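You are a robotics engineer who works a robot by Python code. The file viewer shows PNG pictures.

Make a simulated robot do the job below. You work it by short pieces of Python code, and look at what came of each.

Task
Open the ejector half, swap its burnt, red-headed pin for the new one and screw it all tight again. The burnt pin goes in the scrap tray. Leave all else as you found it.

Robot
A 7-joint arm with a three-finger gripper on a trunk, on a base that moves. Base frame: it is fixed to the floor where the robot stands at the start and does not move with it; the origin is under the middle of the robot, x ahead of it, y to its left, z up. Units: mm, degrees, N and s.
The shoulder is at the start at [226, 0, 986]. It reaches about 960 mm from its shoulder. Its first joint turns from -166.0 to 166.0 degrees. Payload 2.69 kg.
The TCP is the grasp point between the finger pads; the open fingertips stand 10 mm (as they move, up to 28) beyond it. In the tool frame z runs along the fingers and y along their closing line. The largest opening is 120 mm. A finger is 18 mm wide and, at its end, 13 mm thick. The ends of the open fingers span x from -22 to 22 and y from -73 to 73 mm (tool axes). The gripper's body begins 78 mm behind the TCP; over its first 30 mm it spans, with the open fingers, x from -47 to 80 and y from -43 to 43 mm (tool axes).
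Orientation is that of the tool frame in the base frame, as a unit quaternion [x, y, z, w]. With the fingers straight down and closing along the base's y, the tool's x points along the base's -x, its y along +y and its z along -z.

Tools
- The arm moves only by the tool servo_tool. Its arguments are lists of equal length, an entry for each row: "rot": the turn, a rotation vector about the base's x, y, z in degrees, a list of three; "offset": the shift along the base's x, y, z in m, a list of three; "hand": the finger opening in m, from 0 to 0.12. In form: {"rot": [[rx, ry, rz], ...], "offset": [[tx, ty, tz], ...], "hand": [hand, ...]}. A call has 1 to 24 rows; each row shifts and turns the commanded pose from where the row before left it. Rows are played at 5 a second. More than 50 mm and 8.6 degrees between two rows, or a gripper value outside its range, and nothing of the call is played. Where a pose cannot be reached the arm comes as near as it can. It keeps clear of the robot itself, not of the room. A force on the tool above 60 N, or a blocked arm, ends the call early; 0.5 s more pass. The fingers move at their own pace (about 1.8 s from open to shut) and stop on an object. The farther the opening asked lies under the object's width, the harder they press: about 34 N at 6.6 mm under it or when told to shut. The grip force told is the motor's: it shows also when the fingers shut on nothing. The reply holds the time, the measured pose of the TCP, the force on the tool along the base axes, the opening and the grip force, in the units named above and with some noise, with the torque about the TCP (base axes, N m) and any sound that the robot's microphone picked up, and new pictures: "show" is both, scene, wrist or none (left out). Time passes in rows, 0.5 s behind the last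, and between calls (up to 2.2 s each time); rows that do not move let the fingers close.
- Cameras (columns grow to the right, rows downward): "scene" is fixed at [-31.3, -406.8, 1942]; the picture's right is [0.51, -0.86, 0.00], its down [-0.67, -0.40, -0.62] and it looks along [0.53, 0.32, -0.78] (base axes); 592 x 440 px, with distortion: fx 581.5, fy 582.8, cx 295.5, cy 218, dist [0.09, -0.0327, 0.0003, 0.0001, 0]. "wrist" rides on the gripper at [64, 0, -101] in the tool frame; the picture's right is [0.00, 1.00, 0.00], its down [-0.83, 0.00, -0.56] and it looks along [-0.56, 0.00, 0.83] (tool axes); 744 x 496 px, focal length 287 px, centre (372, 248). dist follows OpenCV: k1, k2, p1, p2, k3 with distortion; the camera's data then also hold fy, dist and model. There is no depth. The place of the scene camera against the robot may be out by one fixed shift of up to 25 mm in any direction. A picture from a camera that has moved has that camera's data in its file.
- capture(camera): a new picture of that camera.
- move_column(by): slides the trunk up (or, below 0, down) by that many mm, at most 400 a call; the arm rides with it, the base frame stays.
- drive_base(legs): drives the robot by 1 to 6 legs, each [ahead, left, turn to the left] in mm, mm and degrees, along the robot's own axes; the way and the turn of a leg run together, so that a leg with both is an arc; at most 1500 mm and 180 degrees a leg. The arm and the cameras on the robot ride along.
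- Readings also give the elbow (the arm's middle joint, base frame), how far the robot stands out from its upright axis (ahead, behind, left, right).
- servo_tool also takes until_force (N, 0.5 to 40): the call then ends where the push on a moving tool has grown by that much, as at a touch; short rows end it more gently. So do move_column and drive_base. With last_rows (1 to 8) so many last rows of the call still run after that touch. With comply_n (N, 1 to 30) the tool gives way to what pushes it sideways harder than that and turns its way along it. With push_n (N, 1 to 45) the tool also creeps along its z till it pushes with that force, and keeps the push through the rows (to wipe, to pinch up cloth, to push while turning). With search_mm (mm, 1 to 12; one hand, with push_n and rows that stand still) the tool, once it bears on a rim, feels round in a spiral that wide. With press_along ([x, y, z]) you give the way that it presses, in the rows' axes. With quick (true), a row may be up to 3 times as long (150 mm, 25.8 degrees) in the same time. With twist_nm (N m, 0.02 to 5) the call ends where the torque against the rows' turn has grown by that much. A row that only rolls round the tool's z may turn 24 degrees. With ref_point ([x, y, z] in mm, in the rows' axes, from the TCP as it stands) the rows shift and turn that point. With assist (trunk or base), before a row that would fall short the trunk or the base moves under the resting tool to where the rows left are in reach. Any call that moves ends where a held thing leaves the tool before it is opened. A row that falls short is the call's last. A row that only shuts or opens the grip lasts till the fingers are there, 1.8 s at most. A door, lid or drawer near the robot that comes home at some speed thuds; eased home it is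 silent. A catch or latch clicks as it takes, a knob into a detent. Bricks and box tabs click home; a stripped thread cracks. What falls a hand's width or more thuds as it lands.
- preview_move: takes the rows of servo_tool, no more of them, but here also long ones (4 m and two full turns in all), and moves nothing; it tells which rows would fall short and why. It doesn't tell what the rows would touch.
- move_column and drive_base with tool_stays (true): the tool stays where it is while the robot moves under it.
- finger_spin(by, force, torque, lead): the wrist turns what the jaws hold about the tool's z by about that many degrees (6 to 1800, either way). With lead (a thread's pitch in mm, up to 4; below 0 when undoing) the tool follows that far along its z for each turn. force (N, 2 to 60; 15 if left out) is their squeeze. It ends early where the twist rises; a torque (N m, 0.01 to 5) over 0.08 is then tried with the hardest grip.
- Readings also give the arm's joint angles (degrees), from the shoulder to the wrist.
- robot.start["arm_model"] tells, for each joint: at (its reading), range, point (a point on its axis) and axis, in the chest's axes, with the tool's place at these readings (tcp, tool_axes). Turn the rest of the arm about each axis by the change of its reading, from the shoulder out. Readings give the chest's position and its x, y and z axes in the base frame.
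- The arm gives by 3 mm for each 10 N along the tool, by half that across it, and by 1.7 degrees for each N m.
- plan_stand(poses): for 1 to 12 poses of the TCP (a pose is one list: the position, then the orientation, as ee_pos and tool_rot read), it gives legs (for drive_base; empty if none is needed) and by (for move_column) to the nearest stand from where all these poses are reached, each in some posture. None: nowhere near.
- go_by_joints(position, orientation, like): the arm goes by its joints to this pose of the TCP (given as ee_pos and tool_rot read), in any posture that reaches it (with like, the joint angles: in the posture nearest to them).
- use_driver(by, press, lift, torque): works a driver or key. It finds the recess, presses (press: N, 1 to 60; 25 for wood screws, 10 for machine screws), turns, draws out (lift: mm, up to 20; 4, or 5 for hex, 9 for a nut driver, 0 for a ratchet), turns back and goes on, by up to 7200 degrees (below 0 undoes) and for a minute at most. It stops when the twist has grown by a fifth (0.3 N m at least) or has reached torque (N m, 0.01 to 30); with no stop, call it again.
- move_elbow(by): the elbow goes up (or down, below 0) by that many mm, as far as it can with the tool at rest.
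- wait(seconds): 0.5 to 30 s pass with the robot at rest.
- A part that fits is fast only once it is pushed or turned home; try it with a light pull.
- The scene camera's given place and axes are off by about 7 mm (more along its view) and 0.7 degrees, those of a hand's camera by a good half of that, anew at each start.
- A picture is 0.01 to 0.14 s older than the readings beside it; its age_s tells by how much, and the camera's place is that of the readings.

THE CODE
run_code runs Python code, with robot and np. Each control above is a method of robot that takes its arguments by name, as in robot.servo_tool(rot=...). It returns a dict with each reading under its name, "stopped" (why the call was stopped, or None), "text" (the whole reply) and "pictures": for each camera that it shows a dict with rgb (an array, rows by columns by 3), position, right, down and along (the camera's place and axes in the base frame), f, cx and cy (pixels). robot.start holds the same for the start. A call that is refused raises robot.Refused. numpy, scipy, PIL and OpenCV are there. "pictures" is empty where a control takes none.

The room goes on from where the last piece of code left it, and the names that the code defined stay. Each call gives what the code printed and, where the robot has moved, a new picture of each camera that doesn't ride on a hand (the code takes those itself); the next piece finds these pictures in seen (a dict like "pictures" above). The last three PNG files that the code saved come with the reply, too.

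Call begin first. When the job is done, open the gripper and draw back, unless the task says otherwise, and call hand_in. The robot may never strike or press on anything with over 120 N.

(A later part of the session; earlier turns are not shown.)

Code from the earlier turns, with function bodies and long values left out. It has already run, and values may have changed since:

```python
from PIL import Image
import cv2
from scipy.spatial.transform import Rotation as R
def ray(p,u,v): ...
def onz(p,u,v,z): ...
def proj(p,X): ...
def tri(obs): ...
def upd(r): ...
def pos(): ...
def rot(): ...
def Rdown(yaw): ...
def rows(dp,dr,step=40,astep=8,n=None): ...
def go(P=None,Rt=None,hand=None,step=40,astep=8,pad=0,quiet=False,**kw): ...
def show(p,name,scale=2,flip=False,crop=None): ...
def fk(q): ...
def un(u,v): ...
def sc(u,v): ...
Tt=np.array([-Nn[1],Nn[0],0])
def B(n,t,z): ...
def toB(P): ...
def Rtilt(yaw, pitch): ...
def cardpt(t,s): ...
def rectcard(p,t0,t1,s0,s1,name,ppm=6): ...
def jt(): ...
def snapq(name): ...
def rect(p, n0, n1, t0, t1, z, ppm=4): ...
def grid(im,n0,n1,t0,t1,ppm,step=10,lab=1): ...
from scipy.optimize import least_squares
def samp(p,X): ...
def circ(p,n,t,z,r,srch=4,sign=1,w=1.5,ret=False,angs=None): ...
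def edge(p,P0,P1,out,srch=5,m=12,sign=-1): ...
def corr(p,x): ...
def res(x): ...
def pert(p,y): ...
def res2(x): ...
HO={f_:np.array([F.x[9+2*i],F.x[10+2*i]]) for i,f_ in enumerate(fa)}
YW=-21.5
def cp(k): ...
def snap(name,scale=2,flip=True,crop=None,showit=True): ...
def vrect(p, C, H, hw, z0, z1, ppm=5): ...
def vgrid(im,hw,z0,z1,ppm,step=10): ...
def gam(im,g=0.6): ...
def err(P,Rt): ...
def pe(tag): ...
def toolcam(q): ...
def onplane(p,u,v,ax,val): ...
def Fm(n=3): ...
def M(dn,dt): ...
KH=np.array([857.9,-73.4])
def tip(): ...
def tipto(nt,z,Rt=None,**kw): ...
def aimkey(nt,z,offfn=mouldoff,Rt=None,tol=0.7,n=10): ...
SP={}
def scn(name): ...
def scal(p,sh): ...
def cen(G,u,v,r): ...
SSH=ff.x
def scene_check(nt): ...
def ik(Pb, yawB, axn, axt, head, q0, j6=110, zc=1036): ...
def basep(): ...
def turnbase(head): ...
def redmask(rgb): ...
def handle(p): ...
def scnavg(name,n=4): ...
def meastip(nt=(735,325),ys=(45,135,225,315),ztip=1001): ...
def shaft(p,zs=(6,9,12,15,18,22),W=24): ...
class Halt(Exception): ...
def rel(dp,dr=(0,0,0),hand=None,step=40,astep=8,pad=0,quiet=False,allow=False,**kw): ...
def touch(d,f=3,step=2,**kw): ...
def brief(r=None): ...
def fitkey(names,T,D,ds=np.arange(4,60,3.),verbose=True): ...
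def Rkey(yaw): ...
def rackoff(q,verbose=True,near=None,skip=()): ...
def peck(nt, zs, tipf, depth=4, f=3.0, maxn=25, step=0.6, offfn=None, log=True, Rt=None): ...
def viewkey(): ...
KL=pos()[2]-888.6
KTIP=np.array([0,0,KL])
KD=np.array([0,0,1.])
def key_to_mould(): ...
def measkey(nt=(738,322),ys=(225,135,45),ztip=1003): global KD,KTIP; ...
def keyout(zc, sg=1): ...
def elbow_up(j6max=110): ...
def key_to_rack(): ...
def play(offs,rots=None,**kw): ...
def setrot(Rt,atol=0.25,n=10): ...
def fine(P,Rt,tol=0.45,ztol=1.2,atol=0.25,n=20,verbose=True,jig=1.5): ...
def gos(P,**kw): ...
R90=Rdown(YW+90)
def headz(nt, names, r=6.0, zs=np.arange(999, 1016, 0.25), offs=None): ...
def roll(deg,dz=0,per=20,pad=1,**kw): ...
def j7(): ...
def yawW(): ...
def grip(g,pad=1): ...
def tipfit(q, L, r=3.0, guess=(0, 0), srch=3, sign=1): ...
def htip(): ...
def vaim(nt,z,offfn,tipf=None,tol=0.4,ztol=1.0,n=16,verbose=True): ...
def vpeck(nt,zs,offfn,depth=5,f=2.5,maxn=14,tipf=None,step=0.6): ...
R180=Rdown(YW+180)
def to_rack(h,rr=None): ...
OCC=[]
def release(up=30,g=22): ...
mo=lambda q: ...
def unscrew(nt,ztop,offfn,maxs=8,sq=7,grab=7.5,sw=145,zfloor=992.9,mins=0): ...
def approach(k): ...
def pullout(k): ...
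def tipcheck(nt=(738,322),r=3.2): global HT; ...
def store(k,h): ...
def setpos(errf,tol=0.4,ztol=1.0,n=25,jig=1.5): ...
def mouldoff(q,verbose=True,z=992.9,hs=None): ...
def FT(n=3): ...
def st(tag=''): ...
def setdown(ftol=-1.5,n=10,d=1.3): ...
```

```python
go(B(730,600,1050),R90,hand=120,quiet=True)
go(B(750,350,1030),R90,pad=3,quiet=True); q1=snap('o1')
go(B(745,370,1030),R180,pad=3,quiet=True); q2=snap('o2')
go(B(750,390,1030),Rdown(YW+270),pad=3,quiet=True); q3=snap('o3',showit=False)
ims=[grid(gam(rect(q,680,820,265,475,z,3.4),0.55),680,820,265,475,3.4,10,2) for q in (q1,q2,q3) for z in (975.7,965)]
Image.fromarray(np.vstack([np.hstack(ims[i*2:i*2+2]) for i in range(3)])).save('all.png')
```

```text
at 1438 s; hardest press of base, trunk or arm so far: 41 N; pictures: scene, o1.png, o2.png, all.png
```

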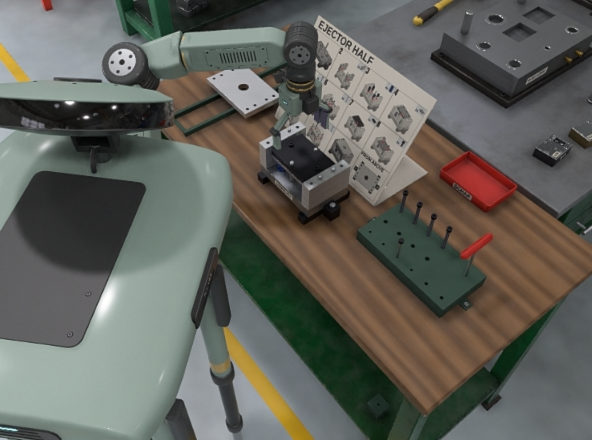

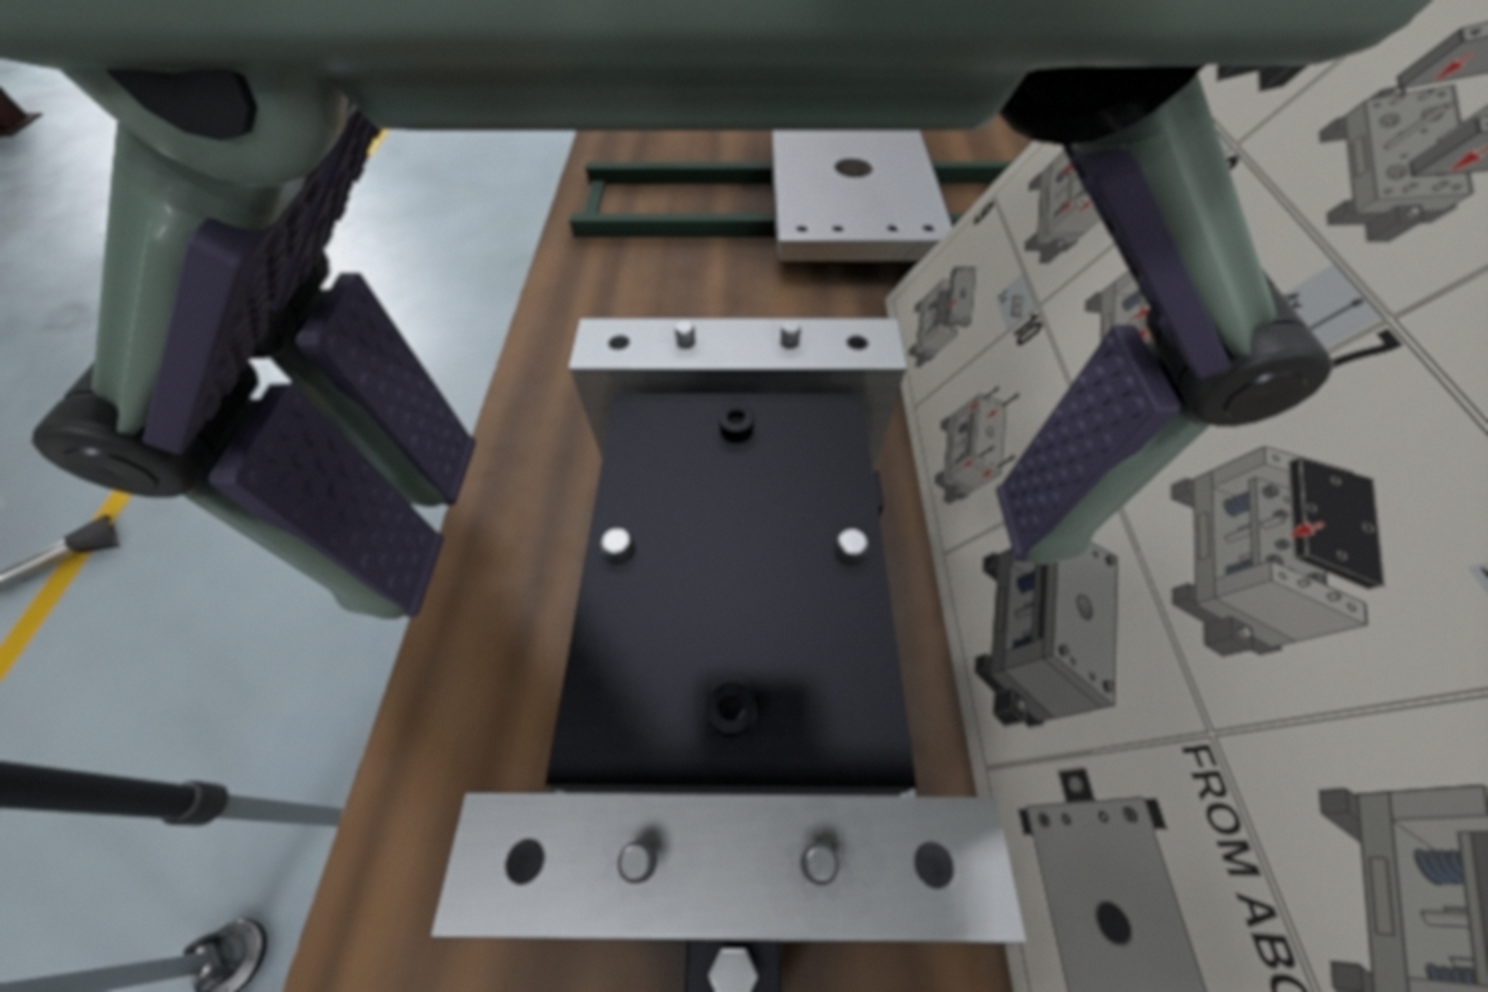

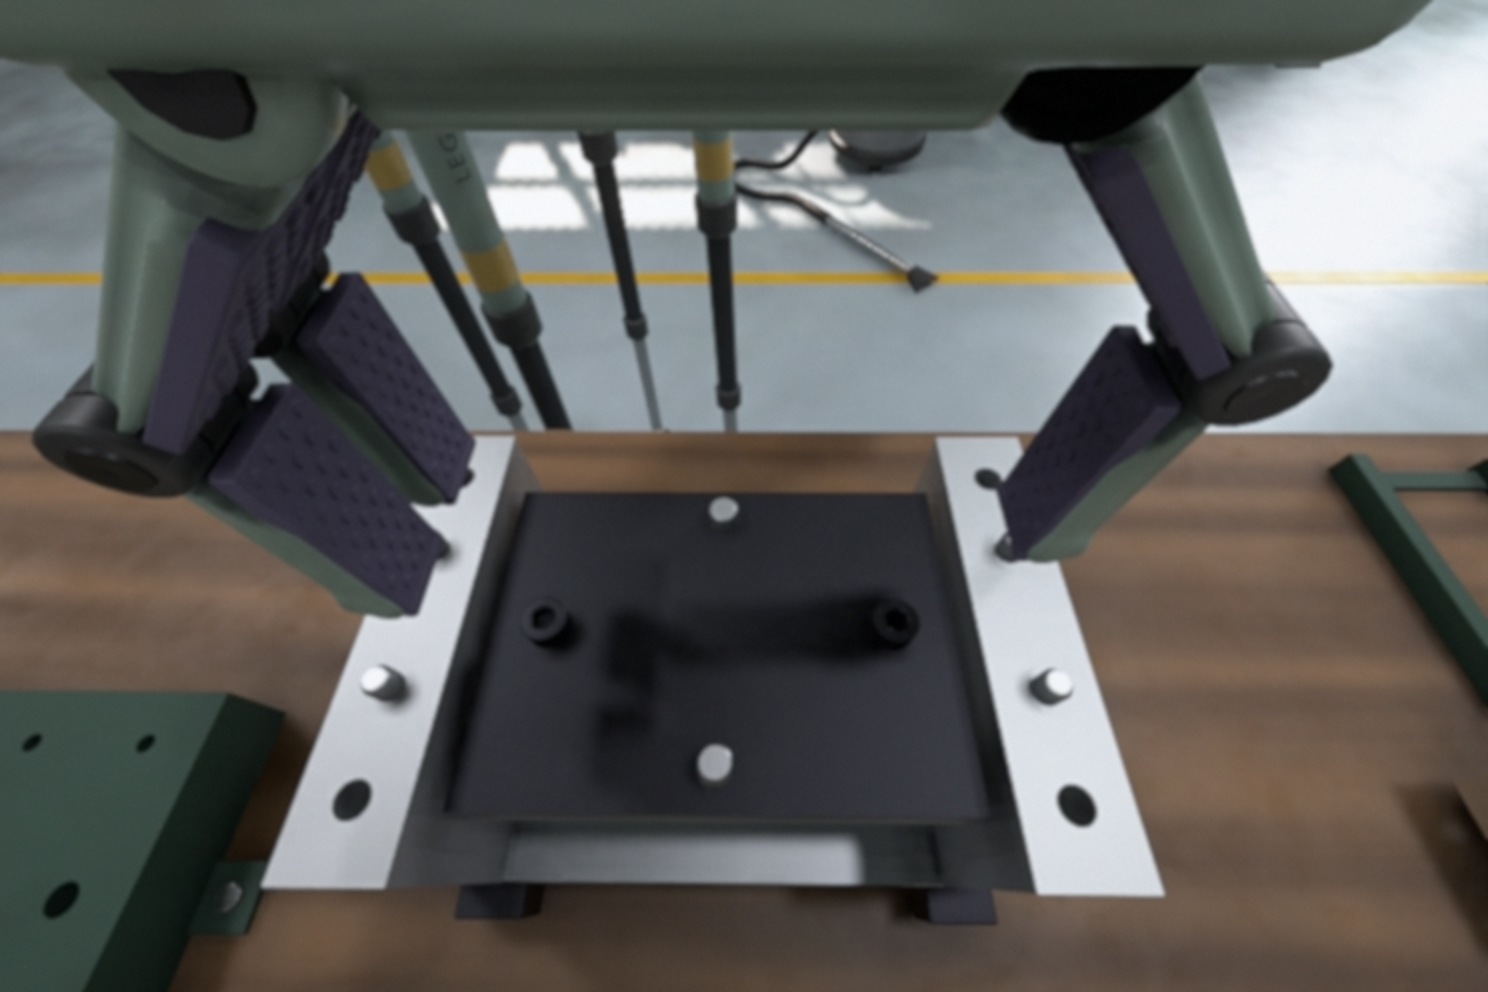

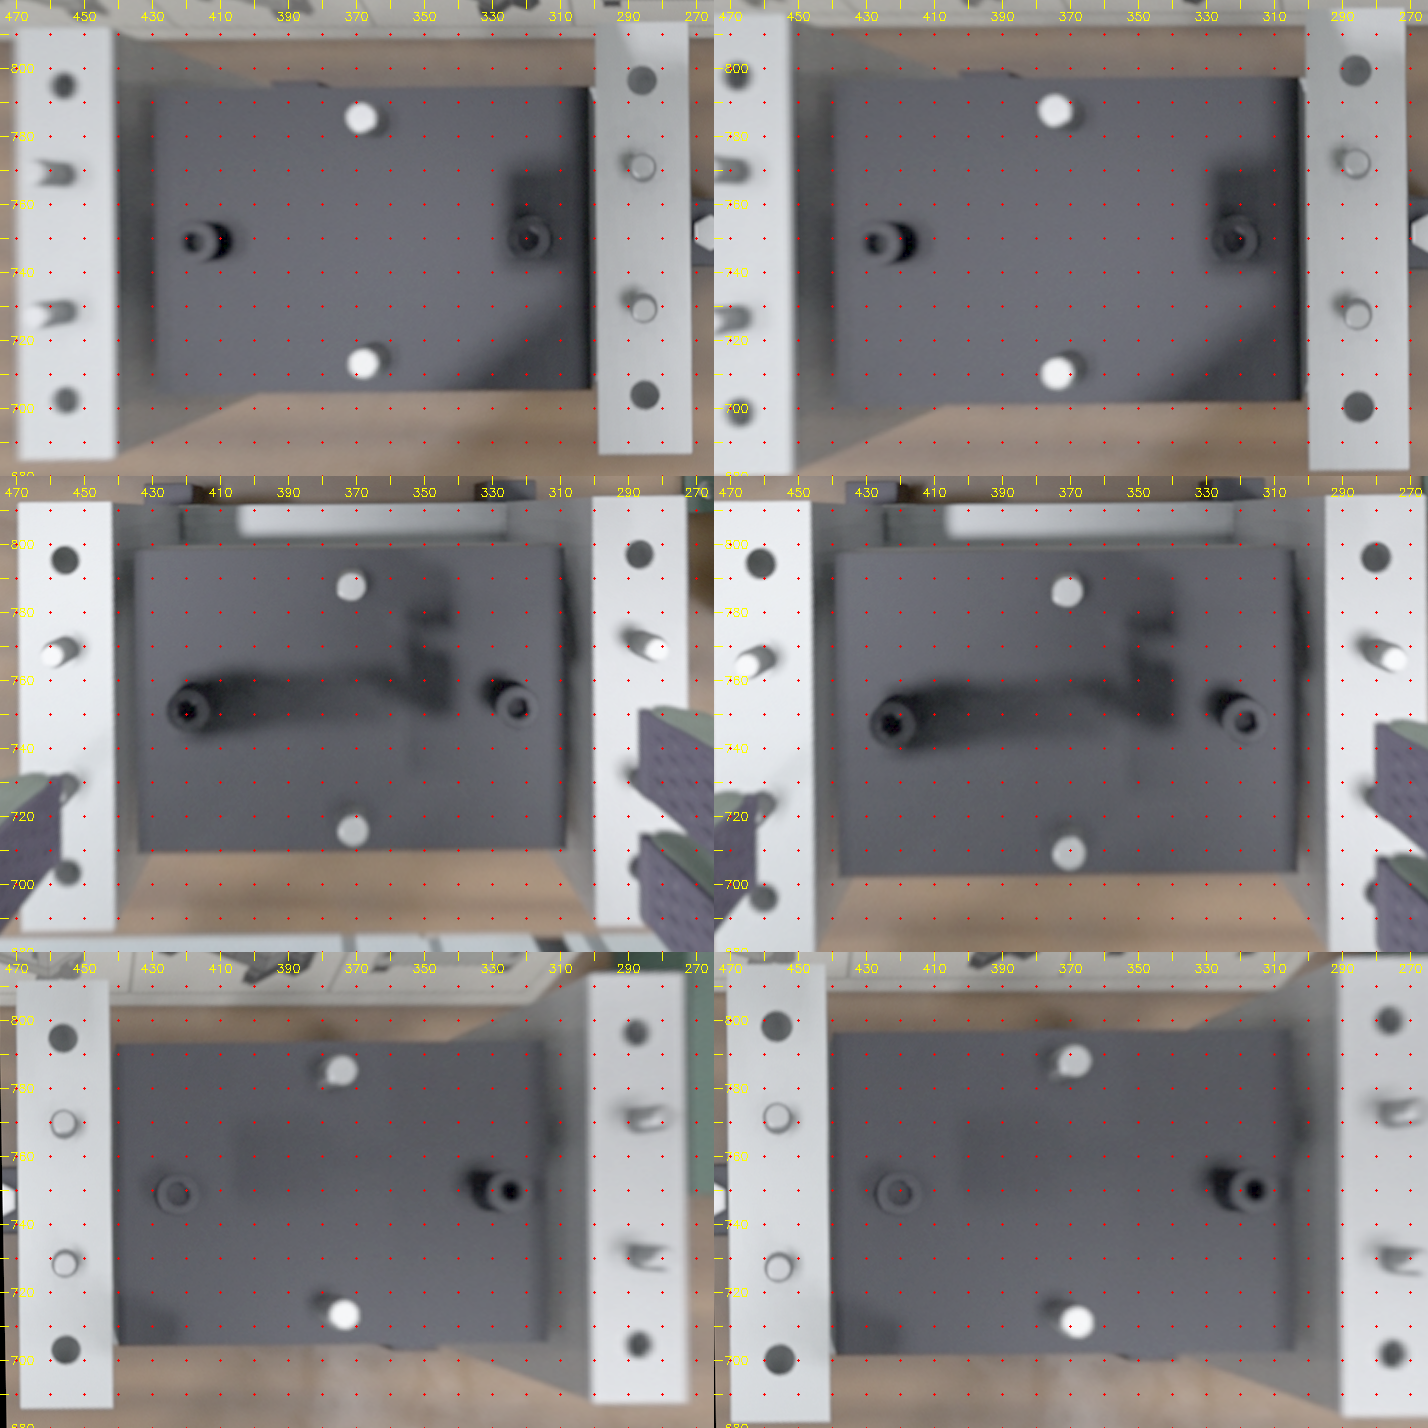

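```python
RH=[('sFR',4.2),('sBR',4.2),('sFL',4.2),('sBL',4.2)]
ZR=975.7
def ro(q,verbose=False): return mouldoff(q,verbose,z=ZR,hs=RH)
QS=[q1,q2,q3]; offs=[ro(q,True) for q in QS]
def tri_circ(nt,z,r,sign,srch=4,QS=QS,offs=offs):
    obs=[]
    for q,o in zip(QS,offs):
        c=circ(q,*nt,z,r,srch=srch,sign=sign)
        if c is None: continue
        qq=dict(q); qq['position']=q['position']-B(*o,0)
        obs.append((qq,*proj(q,B(c[0],c[1],z)))); print('   ',c)
    X,e=tri(obs); print(toB(X),e); return toB(X)
for nt in (M(37.5,0),M(-37.5,0)): tri_circ(nt,971,4.6,-1)
for k in ('sBR','sBL'): tri_circ(HO[k],975.7,4.2,1)
ims=[]
for q,o in zip(QS,offs):
    ims.append(np.hstack([grid(gam(rect(q,n-12+o[0],n+12+o[0],t-12+o[1],t+12+o[1],970,14),0.4),n-12,n+12,t-12,t+12,14,2,2) for n,t in [(749,420),(750,320)]]))
Image.fromarray(np.hstack([np.vstack(ims)])).save('all.png')
ims=[grid(gam(rect(q,690,810,290,450,962,4.4),0.5),690,810,290,450,4.4,5,4) for q in QS]
Image.fromarray(np.vstack([np.hstack(ims[:2]),np.hstack([ims[2],ims[2]*0])])).save('all2.png'); print(M(0,50),M(0,-50))
```

```text
mould offsets [[-0.37, -0.14], [0.13, -0.06], [-0.47, 0.97], [-0.0, 0.9]]
mould offsets [[0.73, 0.62], [0.52, 0.59], [0.49, 0.59]]
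mould offsets [[0.29, 1.61], [0.0, 1.63], [0.26, 1.14], [-0.08, 1.19]]
    [786.27 371.4    4.41   0.94]
    [786.69 371.4    4.13   0.92]
    [786.32 371.85   4.29   0.81]
[786.22 370.75 971.46] [0.14, 0.09, 0.17]
    [711.75 370.8    4.31   0.97]
    [712.69 370.87   4.47   0.97]
    [712.28 371.22   4.32   0.92]
[712.22 370.17 971.38] [0.17, 0.21, 0.13]
    [796.31 286.18   4.35   1.  ]
    [796.91 286.86   4.17   1.  ]
    [796.17 287.87   3.76   1.  ]
[796.41 285.82 975.1 ] [0.24, 0.1, 0.16]
    [794.7  456.14   3.73   0.89]
    [795.19 455.83   4.17   1.  ]
    [794.62 456.43   4.26   1.  ]
[794.61 455.06 976.14] [0.18, 0.11, 0.25]
[749.   420.34] [749.87 320.34]
at 1438 s; hardest press of base, trunk or arm so far: 41 N; pictures: all.png, all2.png
```

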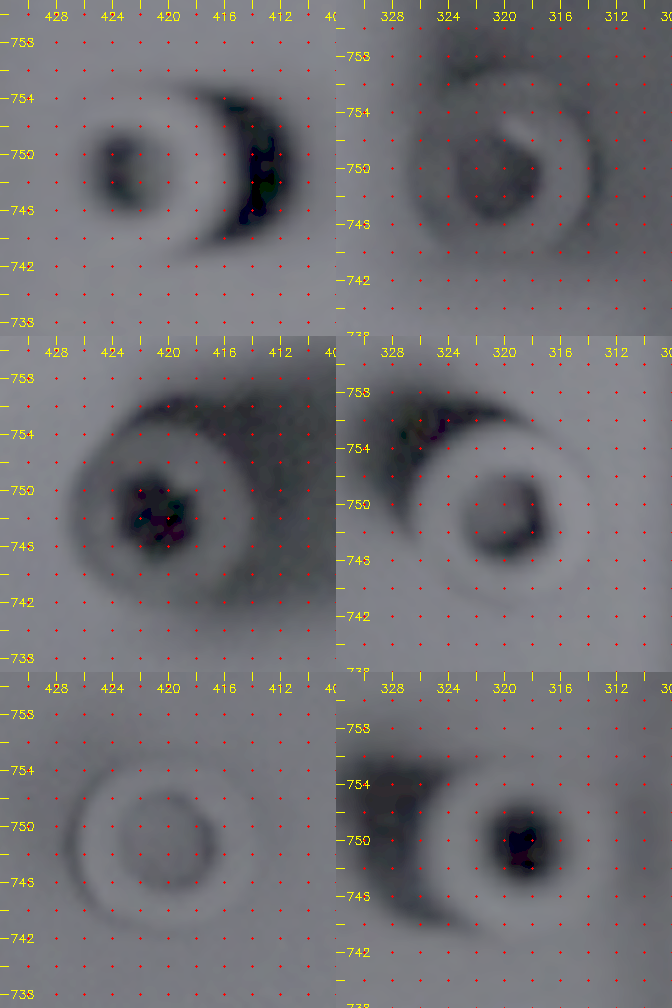

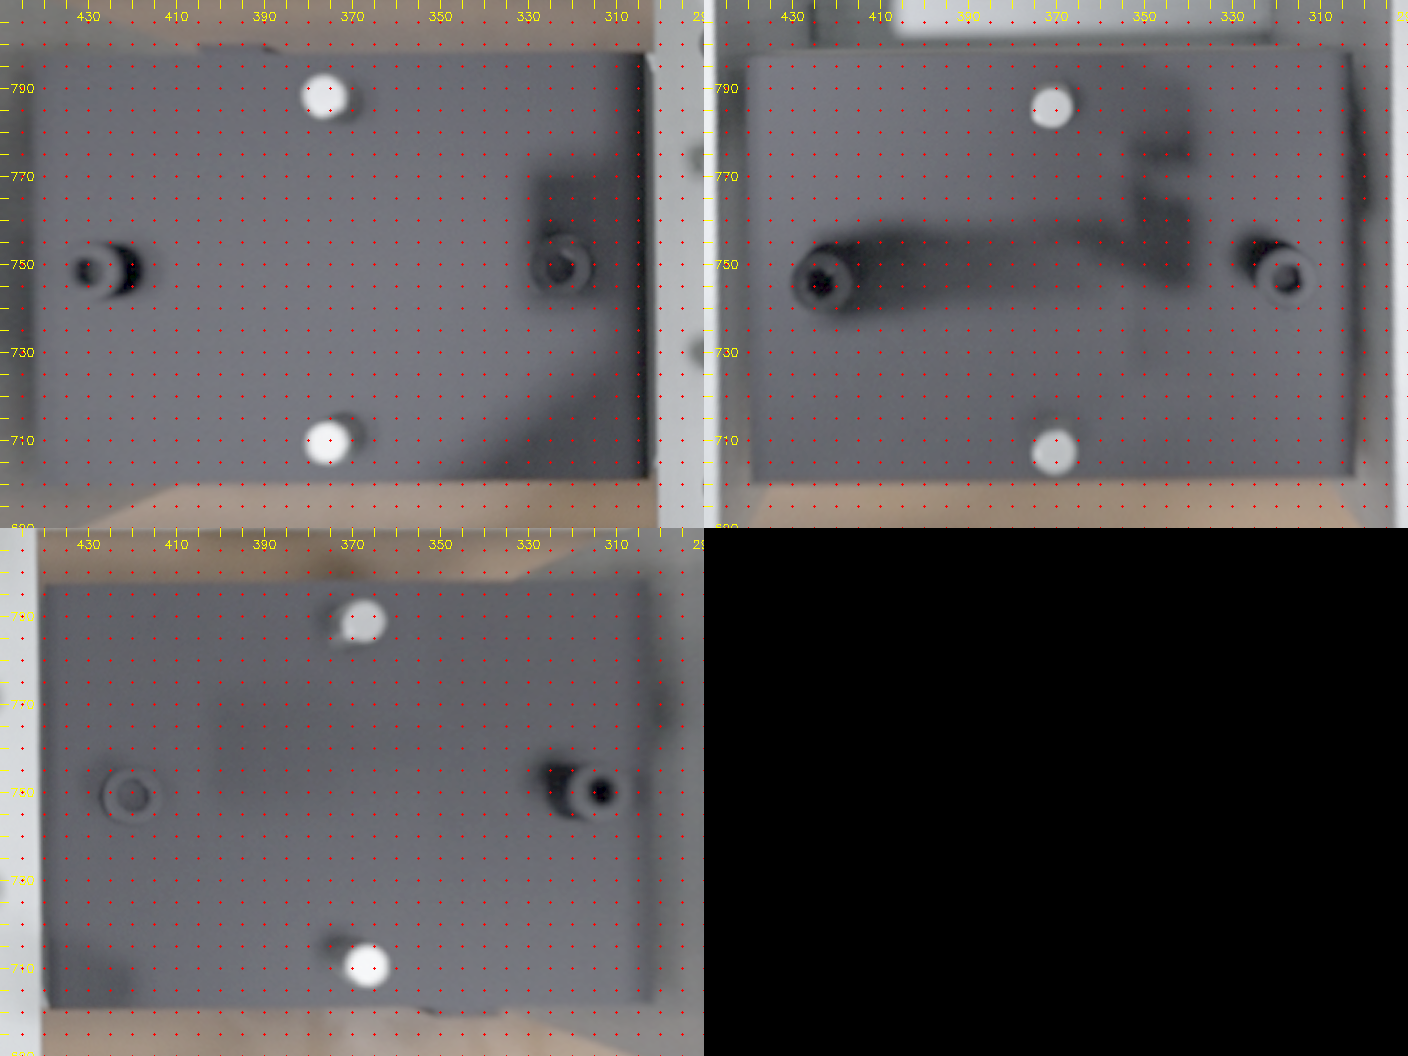

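```python
SS={'L':M(0,50),'R':M(0,-50)}
def getkey():
    global KL,KTIP,KD
    go(B(800,200,1070),R180,quiet=True); gos(B(800,110,1070))
    turnbase(15)
    HK,hy=viewkey()
    grip(46)
    go(B(*KH,1030),R180,quiet=True); setrot(R180,0.2)
    rel([0,0,-40],step=8,until_force=4,quiet=True)
    aim=np.array([KH[0]+(HK[0]-KH[0])*0.93,KH[1]])
    # follow the key's lean along its handle
    lean=np.degrees((HK[0]-KH[0])/(999-875)); Rt=R.from_rotvec(Tt*np.radians(lean))*R180
    setrot(Rt,0.2)
    vaim(aim,990,lambda q: rackoff(q,False,near=KH,skip=OCC),pos,tol=0.4,ztol=0.8)
    for g in (36,28,22,18): grip(g)
    grip(0,3); st('grip')
    rel([0,0,45],step=4,until_force=10,pad=1,quiet=True)
    go(B(840,-42,1033),R180,pad=1,quiet=True)
    r=touch([0,0,-25],3); KL=pos()[2]-888.6; print('KL',KL)
    rel([0,0,100],quiet=True); KTIP=np.array([0,0,KL]);KD=np.array([0,0,1.])
getkey()
```

```text
base [159.29 160.46  14.1 ]
  q [-25.4, 106.9, 62.4, 101.8, 66.2, 111.7, -70.9] elbowB [ 660.6   405.49 1156.1 ] tcpB [ 800.24  106.32 1069.3 ]
handle [854.84 -71.94] yaw vs YB 0.4010704565915748 w [16.4 16.4 16.3 16.3 16.2] l [89.7 89.9 88.7] [0.08 0.42] [0.88 0.8 ]
vaim True 19 err [-0.33  0.04  0.3 ] off [ 0.43 -0.23]
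grip B [855.78 -73.58 989.5 ] tilt(z->n,t) [ 1.3  -0.09] yaw 179.8 F [-0.03  0.1   0.06] T [-0.02 -0.   -0.01] gap 15.3
t 1487.4 B [ 841.24  -41.06 1019.5 ] yawW 179.8 z [0.2 0. ] F [ 0.42  0.82 -0.2 ] T [-0.05 -0.    0.  ] gap 15.3 gf 33.9 | stop: stopped in row 9: the force on the tool changed by as much as was aske
KL 130.89999999999998
at 1488 s; hardest press of base, trunk or arm so far: 41 N; pictures: scene, all.png
```

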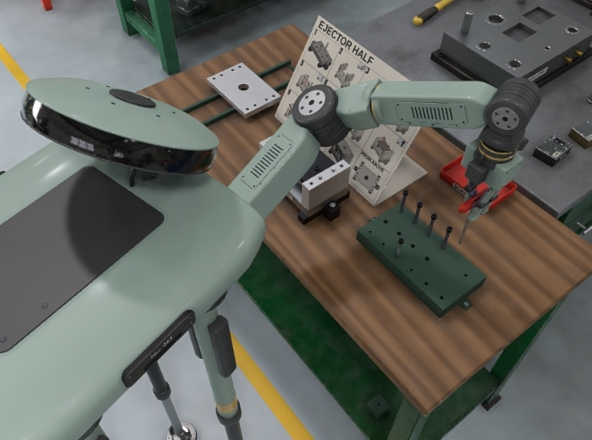

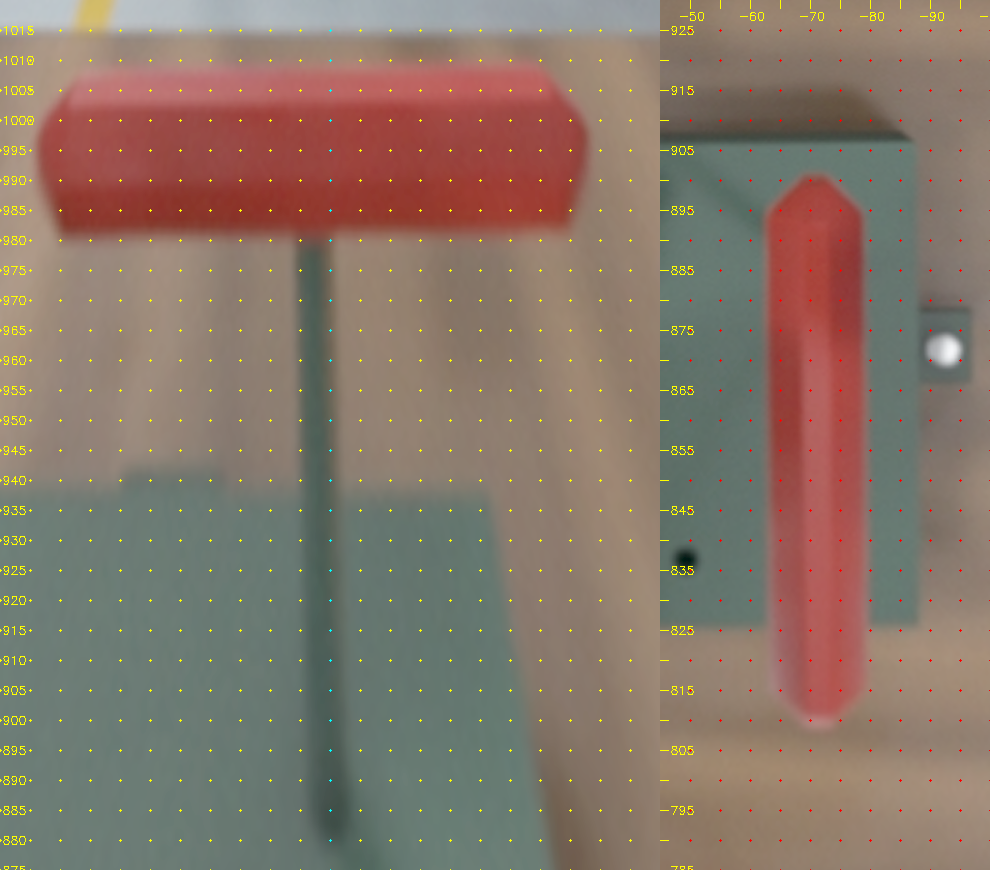

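```python
sp=scal(SP[30],SSH)
for uv in [(540,400),(520,420),(560,380),(300,400)]: print(uv,toB(onz(sp,*uv,930)))
def fitkey(names,T,D,ds=np.arange(4,60,3.),verbose=True,bw=0.5,minbg=150):
    T=np.array(T,float);D=np.array(D,float)/np.linalg.norm(D)
    for it in range(3):
        A=[];b=[]
        for nme in names:
            p=SP[nme]; q=scal(p,SSH); Rt=p['trot']
            for d in ds:
                P=p['tcp']+Rt.apply(T-D*d); v_=P-q['position']; e=np.cross(Rt.apply(D),v_); e/=np.linalg.norm(e); e*=np.sign(e@q['right'])
                bb=0 if it==0 else bias
                s=np.arange(-9,9.01,0.25)+bb; v=samp(q,P+s[:,None]*e)
                l,r_=v[:6].mean(),v[-6:].mean()
                if min(l,r_)<minbg or abs(l-r_)>12: continue
                w=np.clip((l+r_)/2-v-8,0,None)
                if w.max()<15: continue
                c=(w*s).sum()/w.sum(); et=Rt.inv().apply(e)
                A.append([et[0],et[1],-d*et[0],-d*et[1],1,-d]); b.append(c)
        A=np.array(A);b=np.array(b)
        f=least_squares(lambda x:np.r_[A@x-b,x[4]*bw,x[5]*100*bw],np.zeros(6),loss='soft_l1',f_scale=0.2); x=f.x; bias=x[4]
        T=T+[x[0],x[1],0]; D=D+[x[2],x[3],0]; D/=np.linalg.norm(D)
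    if verbose: print('tip',T,'dir deg',np.degrees(D[:2]),'bias',x[4:],'n',len(b),'rms',np.std(f.fun),'line at z=0',T-D*T[2]/D[2])
    return T,D
```

```text
(540, 400) [ 735.96 -344.71  930.  ]
(520, 420) [ 678.51 -346.7   930.  ]
(560, 380) [ 795.85 -342.48  930.  ]
(300, 400) [388.12 -85.82 930.  ]
at 1488 s; hardest press of base, trunk or arm so far: 41 N; pictures: none, as the robot has not moved
```

```python
def measkey_floor(ys=(200,120,40,-40)):
    global KTIP,KD
    gos(B(760,-150,1090)); gos(B(690,-335,935+KL))
    for y in ys:
        go(B(690,-335,935+KL),Rdown(YW+y),pad=3,quiet=True); scnavg(y)
    jt()
    u,v=proj(sp,tip()).astype(int)
    Image.fromarray(np.hstack([cv2.resize(SP[y]['avg'].astype(np.uint8)[v-60:v+15,u-20:u+30],None,fx=7,fy=7,interpolation=cv2.INTER_CUBIC) for y in ys])).save('all.png')
    T,D=fitkey(list(ys),KTIP,KD,bw=0.01,minbg=100); KTIP=T;KD=D
    go(B(690,-335,1090),Rdown(YW+70),quiet=True); go(B(760,-150,1110),R180,quiet=True)
measkey_floor()
```

```text
q [48.4, 110.0, 78.8, 49.2, 81.5, 111.3, 132.4] elbowB [ 639.76   -3.93 1166.4 ] tcpB [ 692.36 -333.53 1064.6 ]
tip [ -4.14  -3.84 130.9 ] dir deg [ 25.38 -51.32] bias [-0.  0.] n 1 rms 9.400573567336777e-09 line at z=0 [-1470.11  2961.01     0.  ]
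at 1507 s; hardest press of base, trunk or arm so far: 41 N; pictures: scene, all.png
```

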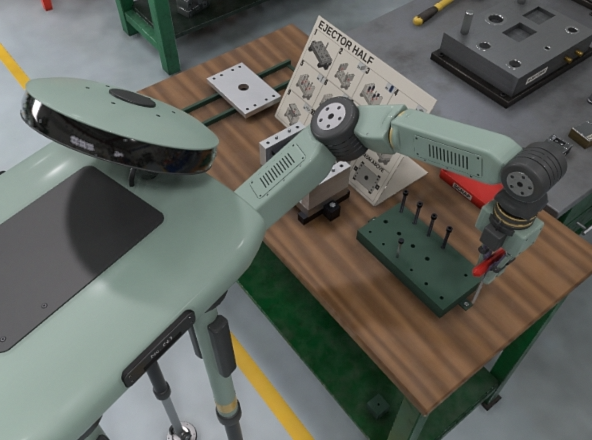

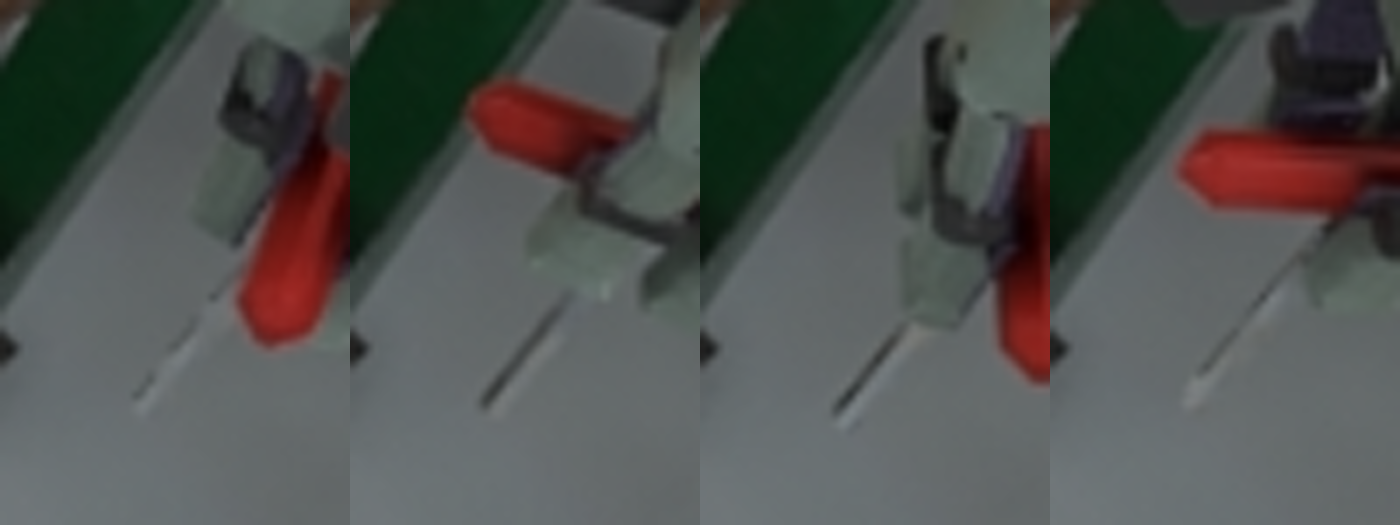

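```python
KTIP=np.array([0,0,KL]);KD=np.array([0,0,1.])
gos(B(760,0,1125)); gos(B(780,110,1125)); turnbase(45)
gos(B(740,370,1135))
def measkey_rest(ys=(270,190,110,50)):
    global KTIP,KD
    gos(B(740,600,1130)); gos(B(780,695,1060))
    for y in ys:
        go(B(780,695,897+KL),Rdown(YW+y),pad=3,quiet=True); scnavg(y)
    jt()
    u,v=proj(sp,tip()).astype(int)
    Image.fromarray(np.hstack([cv2.resize(SP[y]['avg'].astype(np.uint8)[v-50:v+15,u-25:u+25],None,fx=7,fy=7,interpolation=cv2.INTER_CUBIC) for y in ys])).save('all.png')
    T,D=fitkey(list(ys),KTIP,KD,bw=0.01,minbg=140); KTIP=T;KD=D
    gos(B(760,660,1125))
measkey_rest()
```

```text
base [162.98 156.66  45.3 ]
  q [22.9, 120.4, 74.0, 78.7, 61.4, 109.0, -66.5] elbowB [ 613.62  404.85 1225.6 ] tcpB [ 781.48  112.98 1127.2 ]
  q [-29.6, 107.0, 77.7, 68.2, 77.9, 107.3, 132.8] elbowB [ 441.33  640.68 1153.1 ] tcpB [ 779.88  694.63 1028.9 ]
tip [ -0.47  -0.7  130.9 ] dir deg [0.53 0.07] bias [-1.61 -0.01] n 51 rms 0.17841229293320549 line at z=0 [-1.68 -0.86  0.  ]
at 1533 s; hardest press of base, trunk or arm so far: 41 N; pictures: scene, all.png
```

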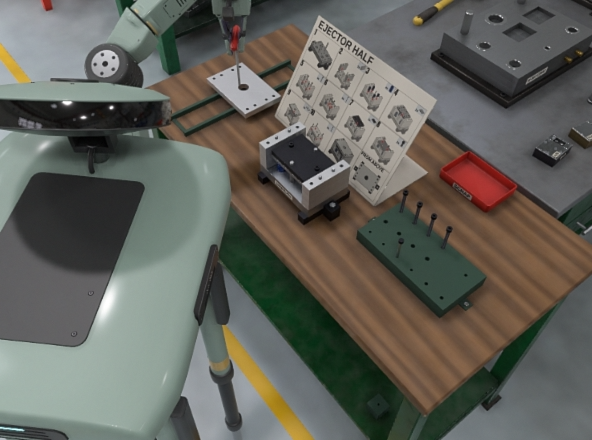

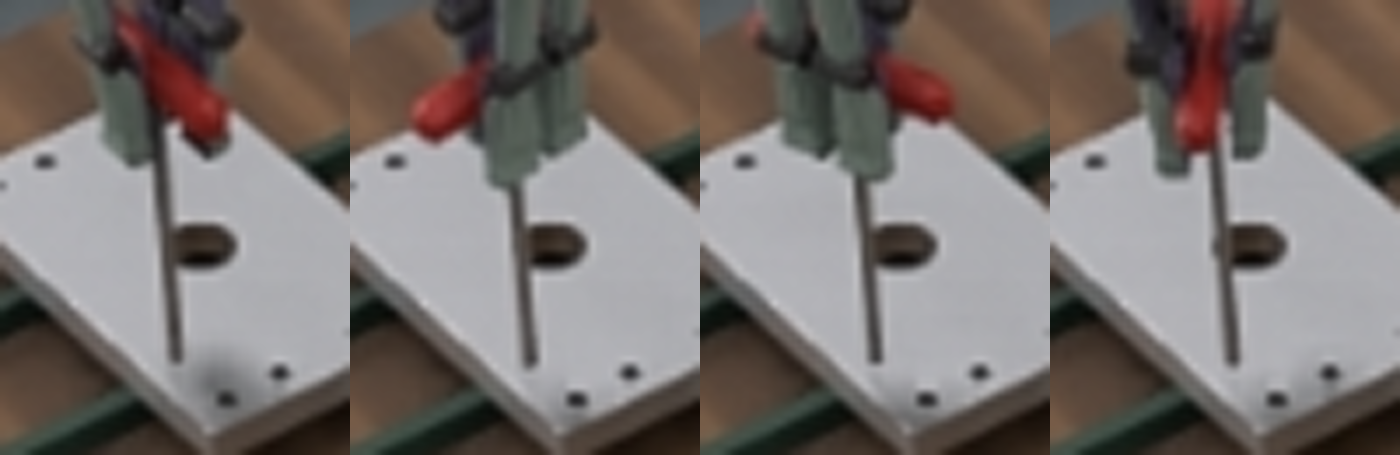

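```python
def aimkey(nt,z,offfn=None,Rt=None,tol=0.5,n=12):
    setrot(Rt,0.25)
    return vaim(nt,z,(lambda q: offfn(q,verbose=False)),tip,tol=tol,ztol=1.2,n=n)
gos(B(745,500,1130)); turnbase(58)
RU=Rdown(YW+45)
go(B(*SS['L'],1128),RU,quiet=True); gos(B(*SS['L'],1110),step=10); jt()
q=snap('s7'); ro(q,True)
aimkey(SS['L'],977,offfn=ro,Rt=RU); jt()
r=upd(robot.use_driver(by=-1080,press=10,lift=5)); brief(r); print(toB(tip())); jt()
```

```text
base [164.34 156.78  57.9 ]
  q [-9.0, 120.0, 71.3, 82.7, 60.9, 109.4, 103.7] elbowB [ 430.57  618.21 1226.7 ] tcpB [ 745.86  499.58 1129.5 ]
  q [-2.6, 119.9, 72.0, 88.2, 59.1, 106.7, 97.2] elbowB [ 461.76  598.67 1224.4 ] tcpB [ 748.87  420.34 1109.4 ]
mould offsets [[0.55, 0.45], [0.75, 0.21]]
vaim True 2 err [-0.03 -0.29  0.8 ] off [0.42 0.2 ]
  q [-3.4, 119.6, 71.6, 89.2, 59.4, 106.1, 97.1] elbowB [ 456.91  603.18 1224.9 ] tcpB [ 748.25  421.06 1107.1 ]
t 1609.3 B [ 748.79  420.52 1109.5 ] yawW 283.1 z [0.4 0. ] F [-0.15  0.37 -0.8 ] T [ 0.03 -0.01  0.01] gap 15.3 gf 33.7 | stop: 
   | turned: -954.0
[749.16 420.01 978.6 ]
  q [-5.2, 124.9, 76.1, 89.2, 54.7, 101.4, -137.9] elbowB [ 440.5   591.48 1250.1 ] tcpB [ 748.79  420.52 1109.5 ]
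at 1609 s; hardest press of base, trunk or arm so far: 41 N; pictures: scene, s7.png
```

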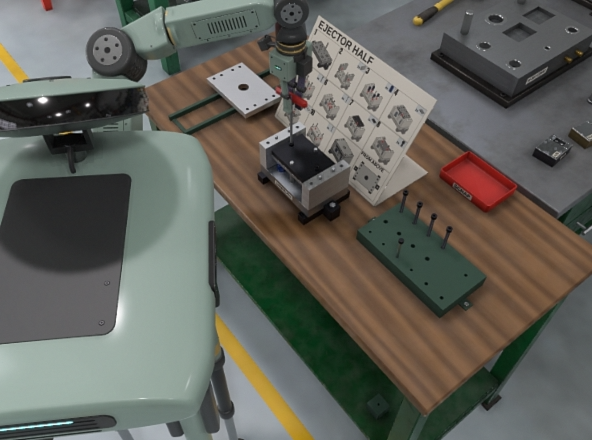

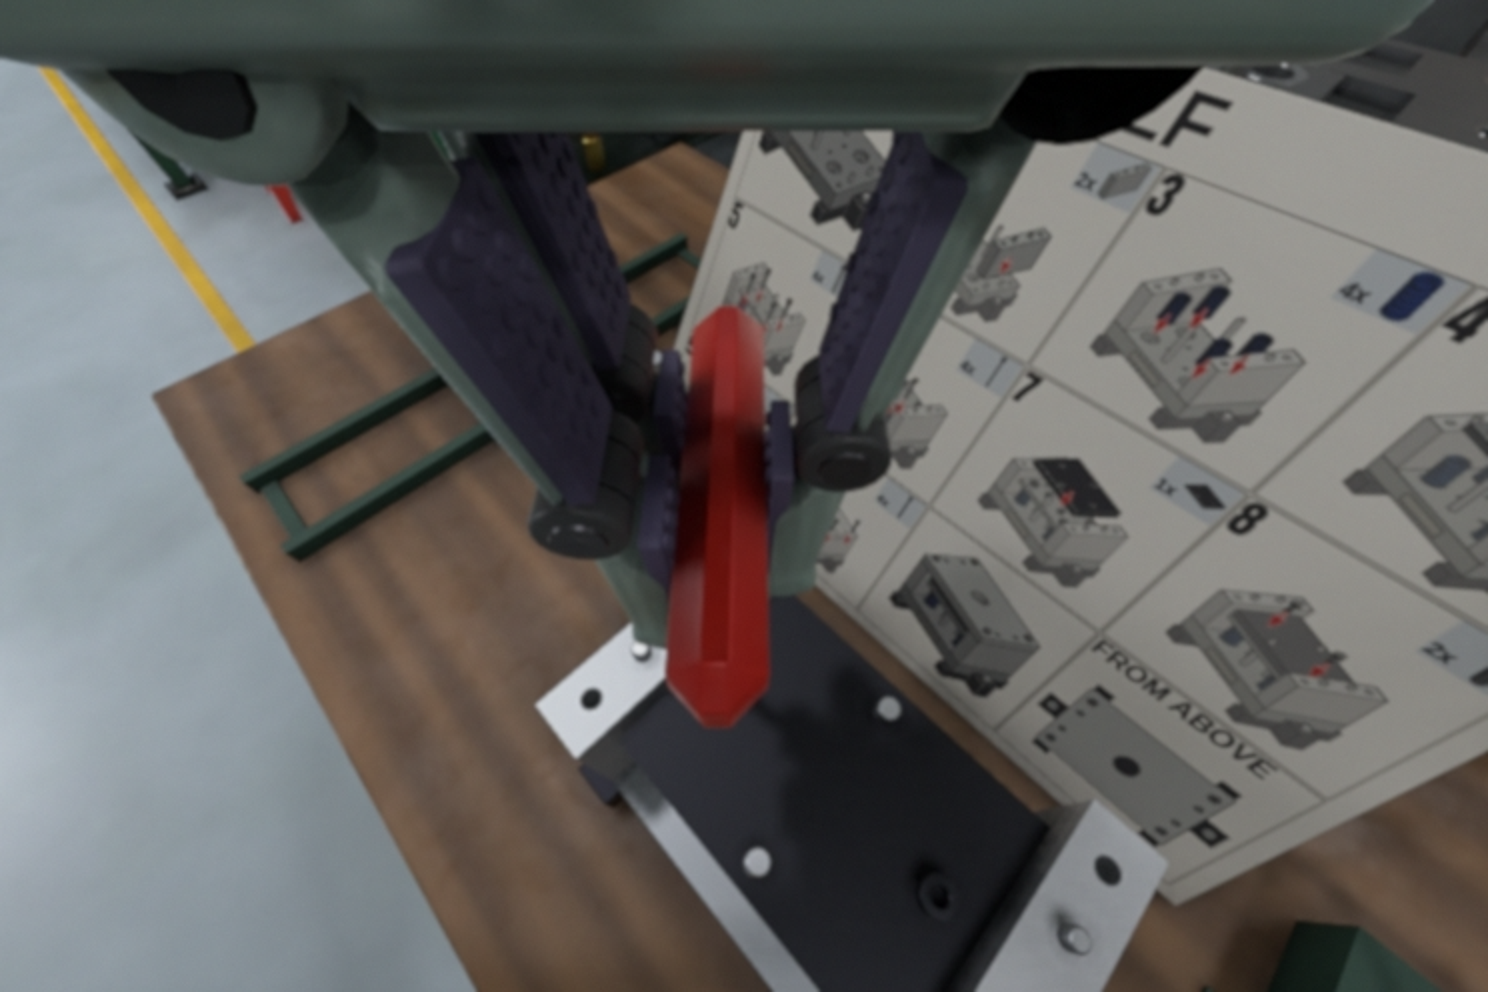

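```python
rel([0,0,2],quiet=True); y0=yawW()%360
roll(-240); RU=Rdown(YW+y0-240)
aimkey(SS['L'],979,offfn=ro,Rt=RU); jt()
r=upd(robot.use_driver(by=-900,press=10,lift=5)); brief(r); print(toB(tip())); jt()
```

```text
vaim True 6 err [ 0.44 -0.09  0.2 ] off [ 0.34 -0.17]
  q [-0.5, 113.8, 66.2, 88.7, 64.8, 112.2, 96.1] elbowB [ 479.55  608.56 1195.5 ] tcpB [ 748.07  420.45 1109.7 ]
t 1680.0 B [ 749.49  421.99 1110.5 ] yawW 285.9 z [-0.3 -0. ] F [ 0.78  0.21 -0.6 ] T [ 0.    0.   -0.02] gap 15.3 gf 34.1 | stop: 
   | turned: -392.0
[748.37 421.33 979.6 ]
  q [-4.3, 124.9, 76.4, 87.6, 54.5, 102.7, -140.1] elbowB [ 444.59  589.9  1249.3 ] tcpB [ 749.49  421.99 1110.5 ]
at 1680 s; hardest press of base, trunk or arm so far: 41 N; pictures: scene
```

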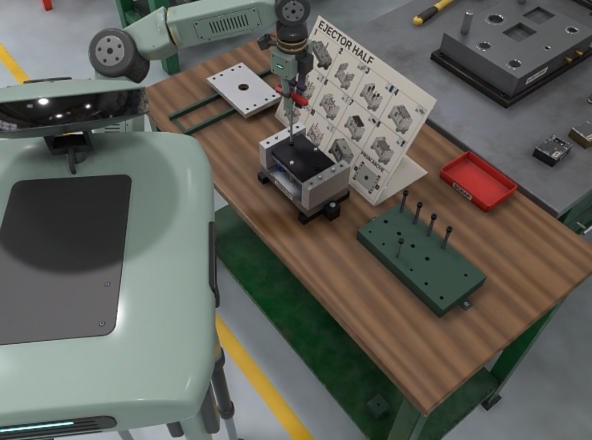

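```python
TOT={'L':-1346,'R':0}
def drive(nt,ztop,by,offfn,y_start=None,**kw):
    # wind back in steps of 60 degrees so that the flats stay in line
    if y_start is None:
        want=105 if by<0 else -105
        k=round((j7()-want)/60); roll(60*k) if k else None
    else: go(None,Rdown(YW+y_start),quiet=True)
    RU=Rdown(YW+yawW())
    aimkey(nt,ztop+4.5,offfn=offfn,Rt=RU); jt()
    r=upd(robot.use_driver(by=by,press=kw.pop('press',10),lift=5,**kw)); brief(r); print('tip',toB(tip())); jt()
    if 'leant' in r['text']: raise Halt('leant')
    return r
rel([0,0,2],quiet=True)
r=drive(SS['L'],975.3,-600,ro); TOT['L']+=r['turned']; print(TOT)
```

```text
vaim True 3 err [ 0.16 -0.06  0.1 ] off [-0.09  0.06]
  q [-0.4, 113.1, 65.4, 88.9, 65.3, 112.9, 92.9] elbowB [ 479.85  608.89 1192.1 ] tcpB [ 747.55  420.67 1110.6 ]
t 1748.1 B [ 750.3   419.73 1110.3 ] yawW 280.3 z [-0.3  0.4] F [ 0.11 -0.82 -0.3 ] T [0.05 0.01 0.  ] gap 15.3 gf 34.1 | stop: 
   | turned: -341.0
tip [749.03 420.1  979.4 ]
  q [-4.1, 124.8, 76.3, 88.1, 54.8, 102.7, -135.1] elbowB [ 446.25  587.66 1253.3 ] tcpB [ 750.3   419.73 1110.3 ]
{'L': -1687.0, 'R': 0}
at 1748 s; hardest press of base, trunk or arm so far: 41 N; pictures: scene
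```

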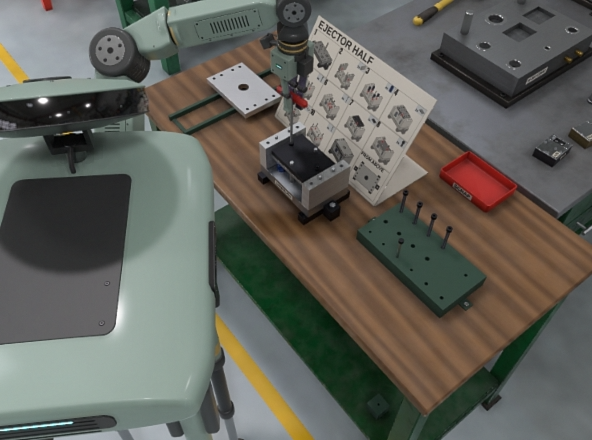

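```python
rel([0,0,12],quiet=True)
go(B(*SS['R'],1122),Rdown(YW+160),quiet=True)
turnbase(48)
go(B(*SS['R'],1122),Rdown(YW+30),quiet=True); gos(B(*SS['R'],1109),step=10,pad=2)
q=snap('s8',scale=4,crop=(380,80,620,280))
r=drive(SS['R'],971.7,-1800,ro); TOT['R']+=r['turned']; print(TOT)
```

```text
base [160.29 157.19  48.1 ]
  q [-3.2, 112.5, 61.1, 93.9, 62.9, 115.4, -35.1] elbowB [ 542.21  559.99 1192.2 ] tcpB [ 750.18  319.38 1120.9 ]
vaim True 2 err [ 0.01  0.5  -0.1 ] off [0.96 0.39]
  q [-6.1, 113.9, 63.5, 96.6, 61.5, 110.8, 95.8] elbowB [ 525.19  567.67 1201.7 ] tcpB [ 749.47  320.6  1107.2 ]
t 1825.6 B [ 750.66  320.33 1108.9 ] yawW 272.5 z [0.5 0.6] F [ 0.41  0.06 -1.3 ] T [0.01 0.01 0.01] gap 15.3 gf 33.8 | stop: 
   | turned: -944.0
tip [751.19 321.22 978.  ]
  q [-10.9, 124.8, 71.3, 96.4, 53.2, 101.4, -140.2] elbowB [ 488.71  554.66 1251.4 ] tcpB [ 750.66  320.33 1108.9 ]
{'L': -1687.0, 'R': -944.0}
at 1826 s; hardest press of base, trunk or arm so far: 41 N; pictures: scene, s8.png
```

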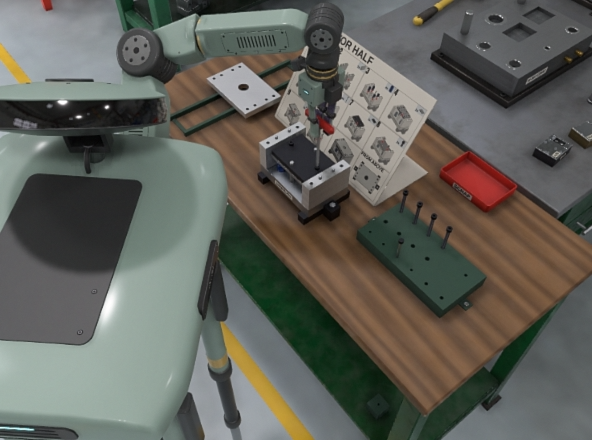

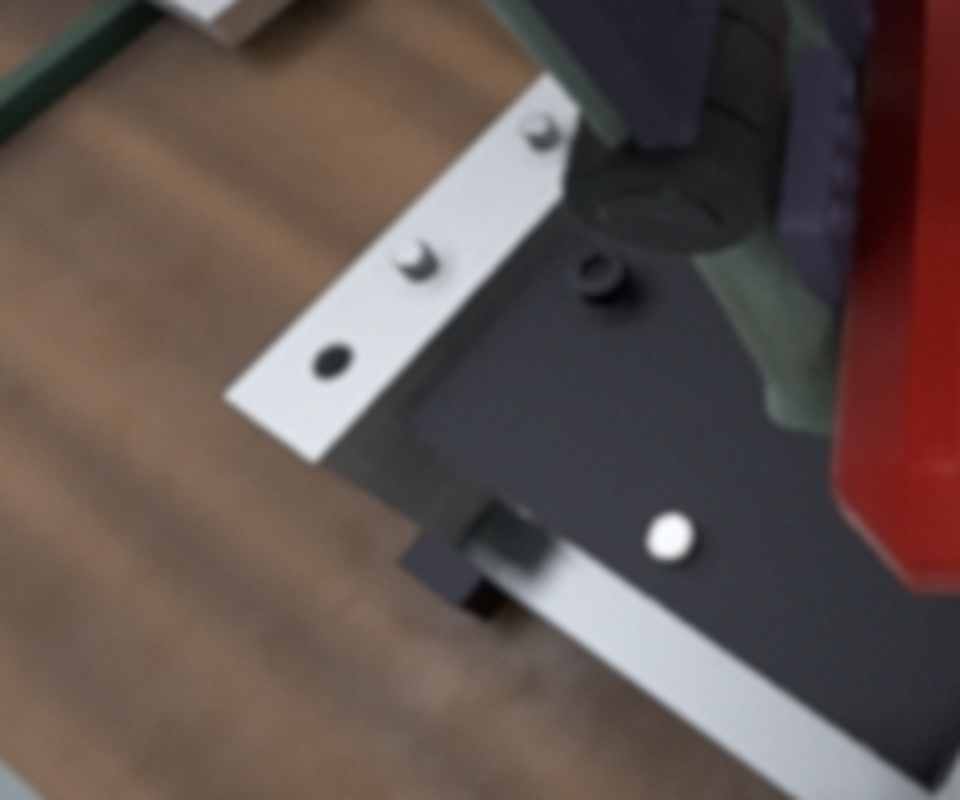

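```python
for i in range(3):
    if TOT['R']<-1650: break
    keyout(min(971.7-TOT['R']/360,975.7)+4.5)
    r=drive(SS['R'],min(971.7-TOT['R']/360,975.5),max(-1800-TOT['R'],-900),ro); TOT['R']+=r['turned']; print(TOT)
    if r['stopped']: break
```

```text
vaim True 13 err [-0.07 -0.81 -0.78] off [-0.08  0.23]
  q [-5.6, 113.7, 62.8, 95.8, 61.6, 112.0, 93.1] elbowB [ 530.54  566.17 1194.9 ] tcpB [ 748.84  322.18 1110.5 ]
t 1893.3 B [ 750.01  320.6  1106.3 ] yawW 245.7 z [0.5 0.2] F [-0.3  0.2 -0.6] T [ 0.   -0.01  0.03] gap 15.3 gf 33.7 | stop: 
   | turned: -855.0
tip [750.29 320.81 975.4 ]
  q [-10.9, 124.5, 71.2, 96.5, 53.3, 101.4, -113.5] elbowB [ 491.84  555.71 1249.3 ] tcpB [ 750.01  320.6  1106.3 ]
{'L': -1687.0, 'R': -1799.0}
at 1893 s; hardest press of base, trunk or arm so far: 41 N; pictures: scene
```

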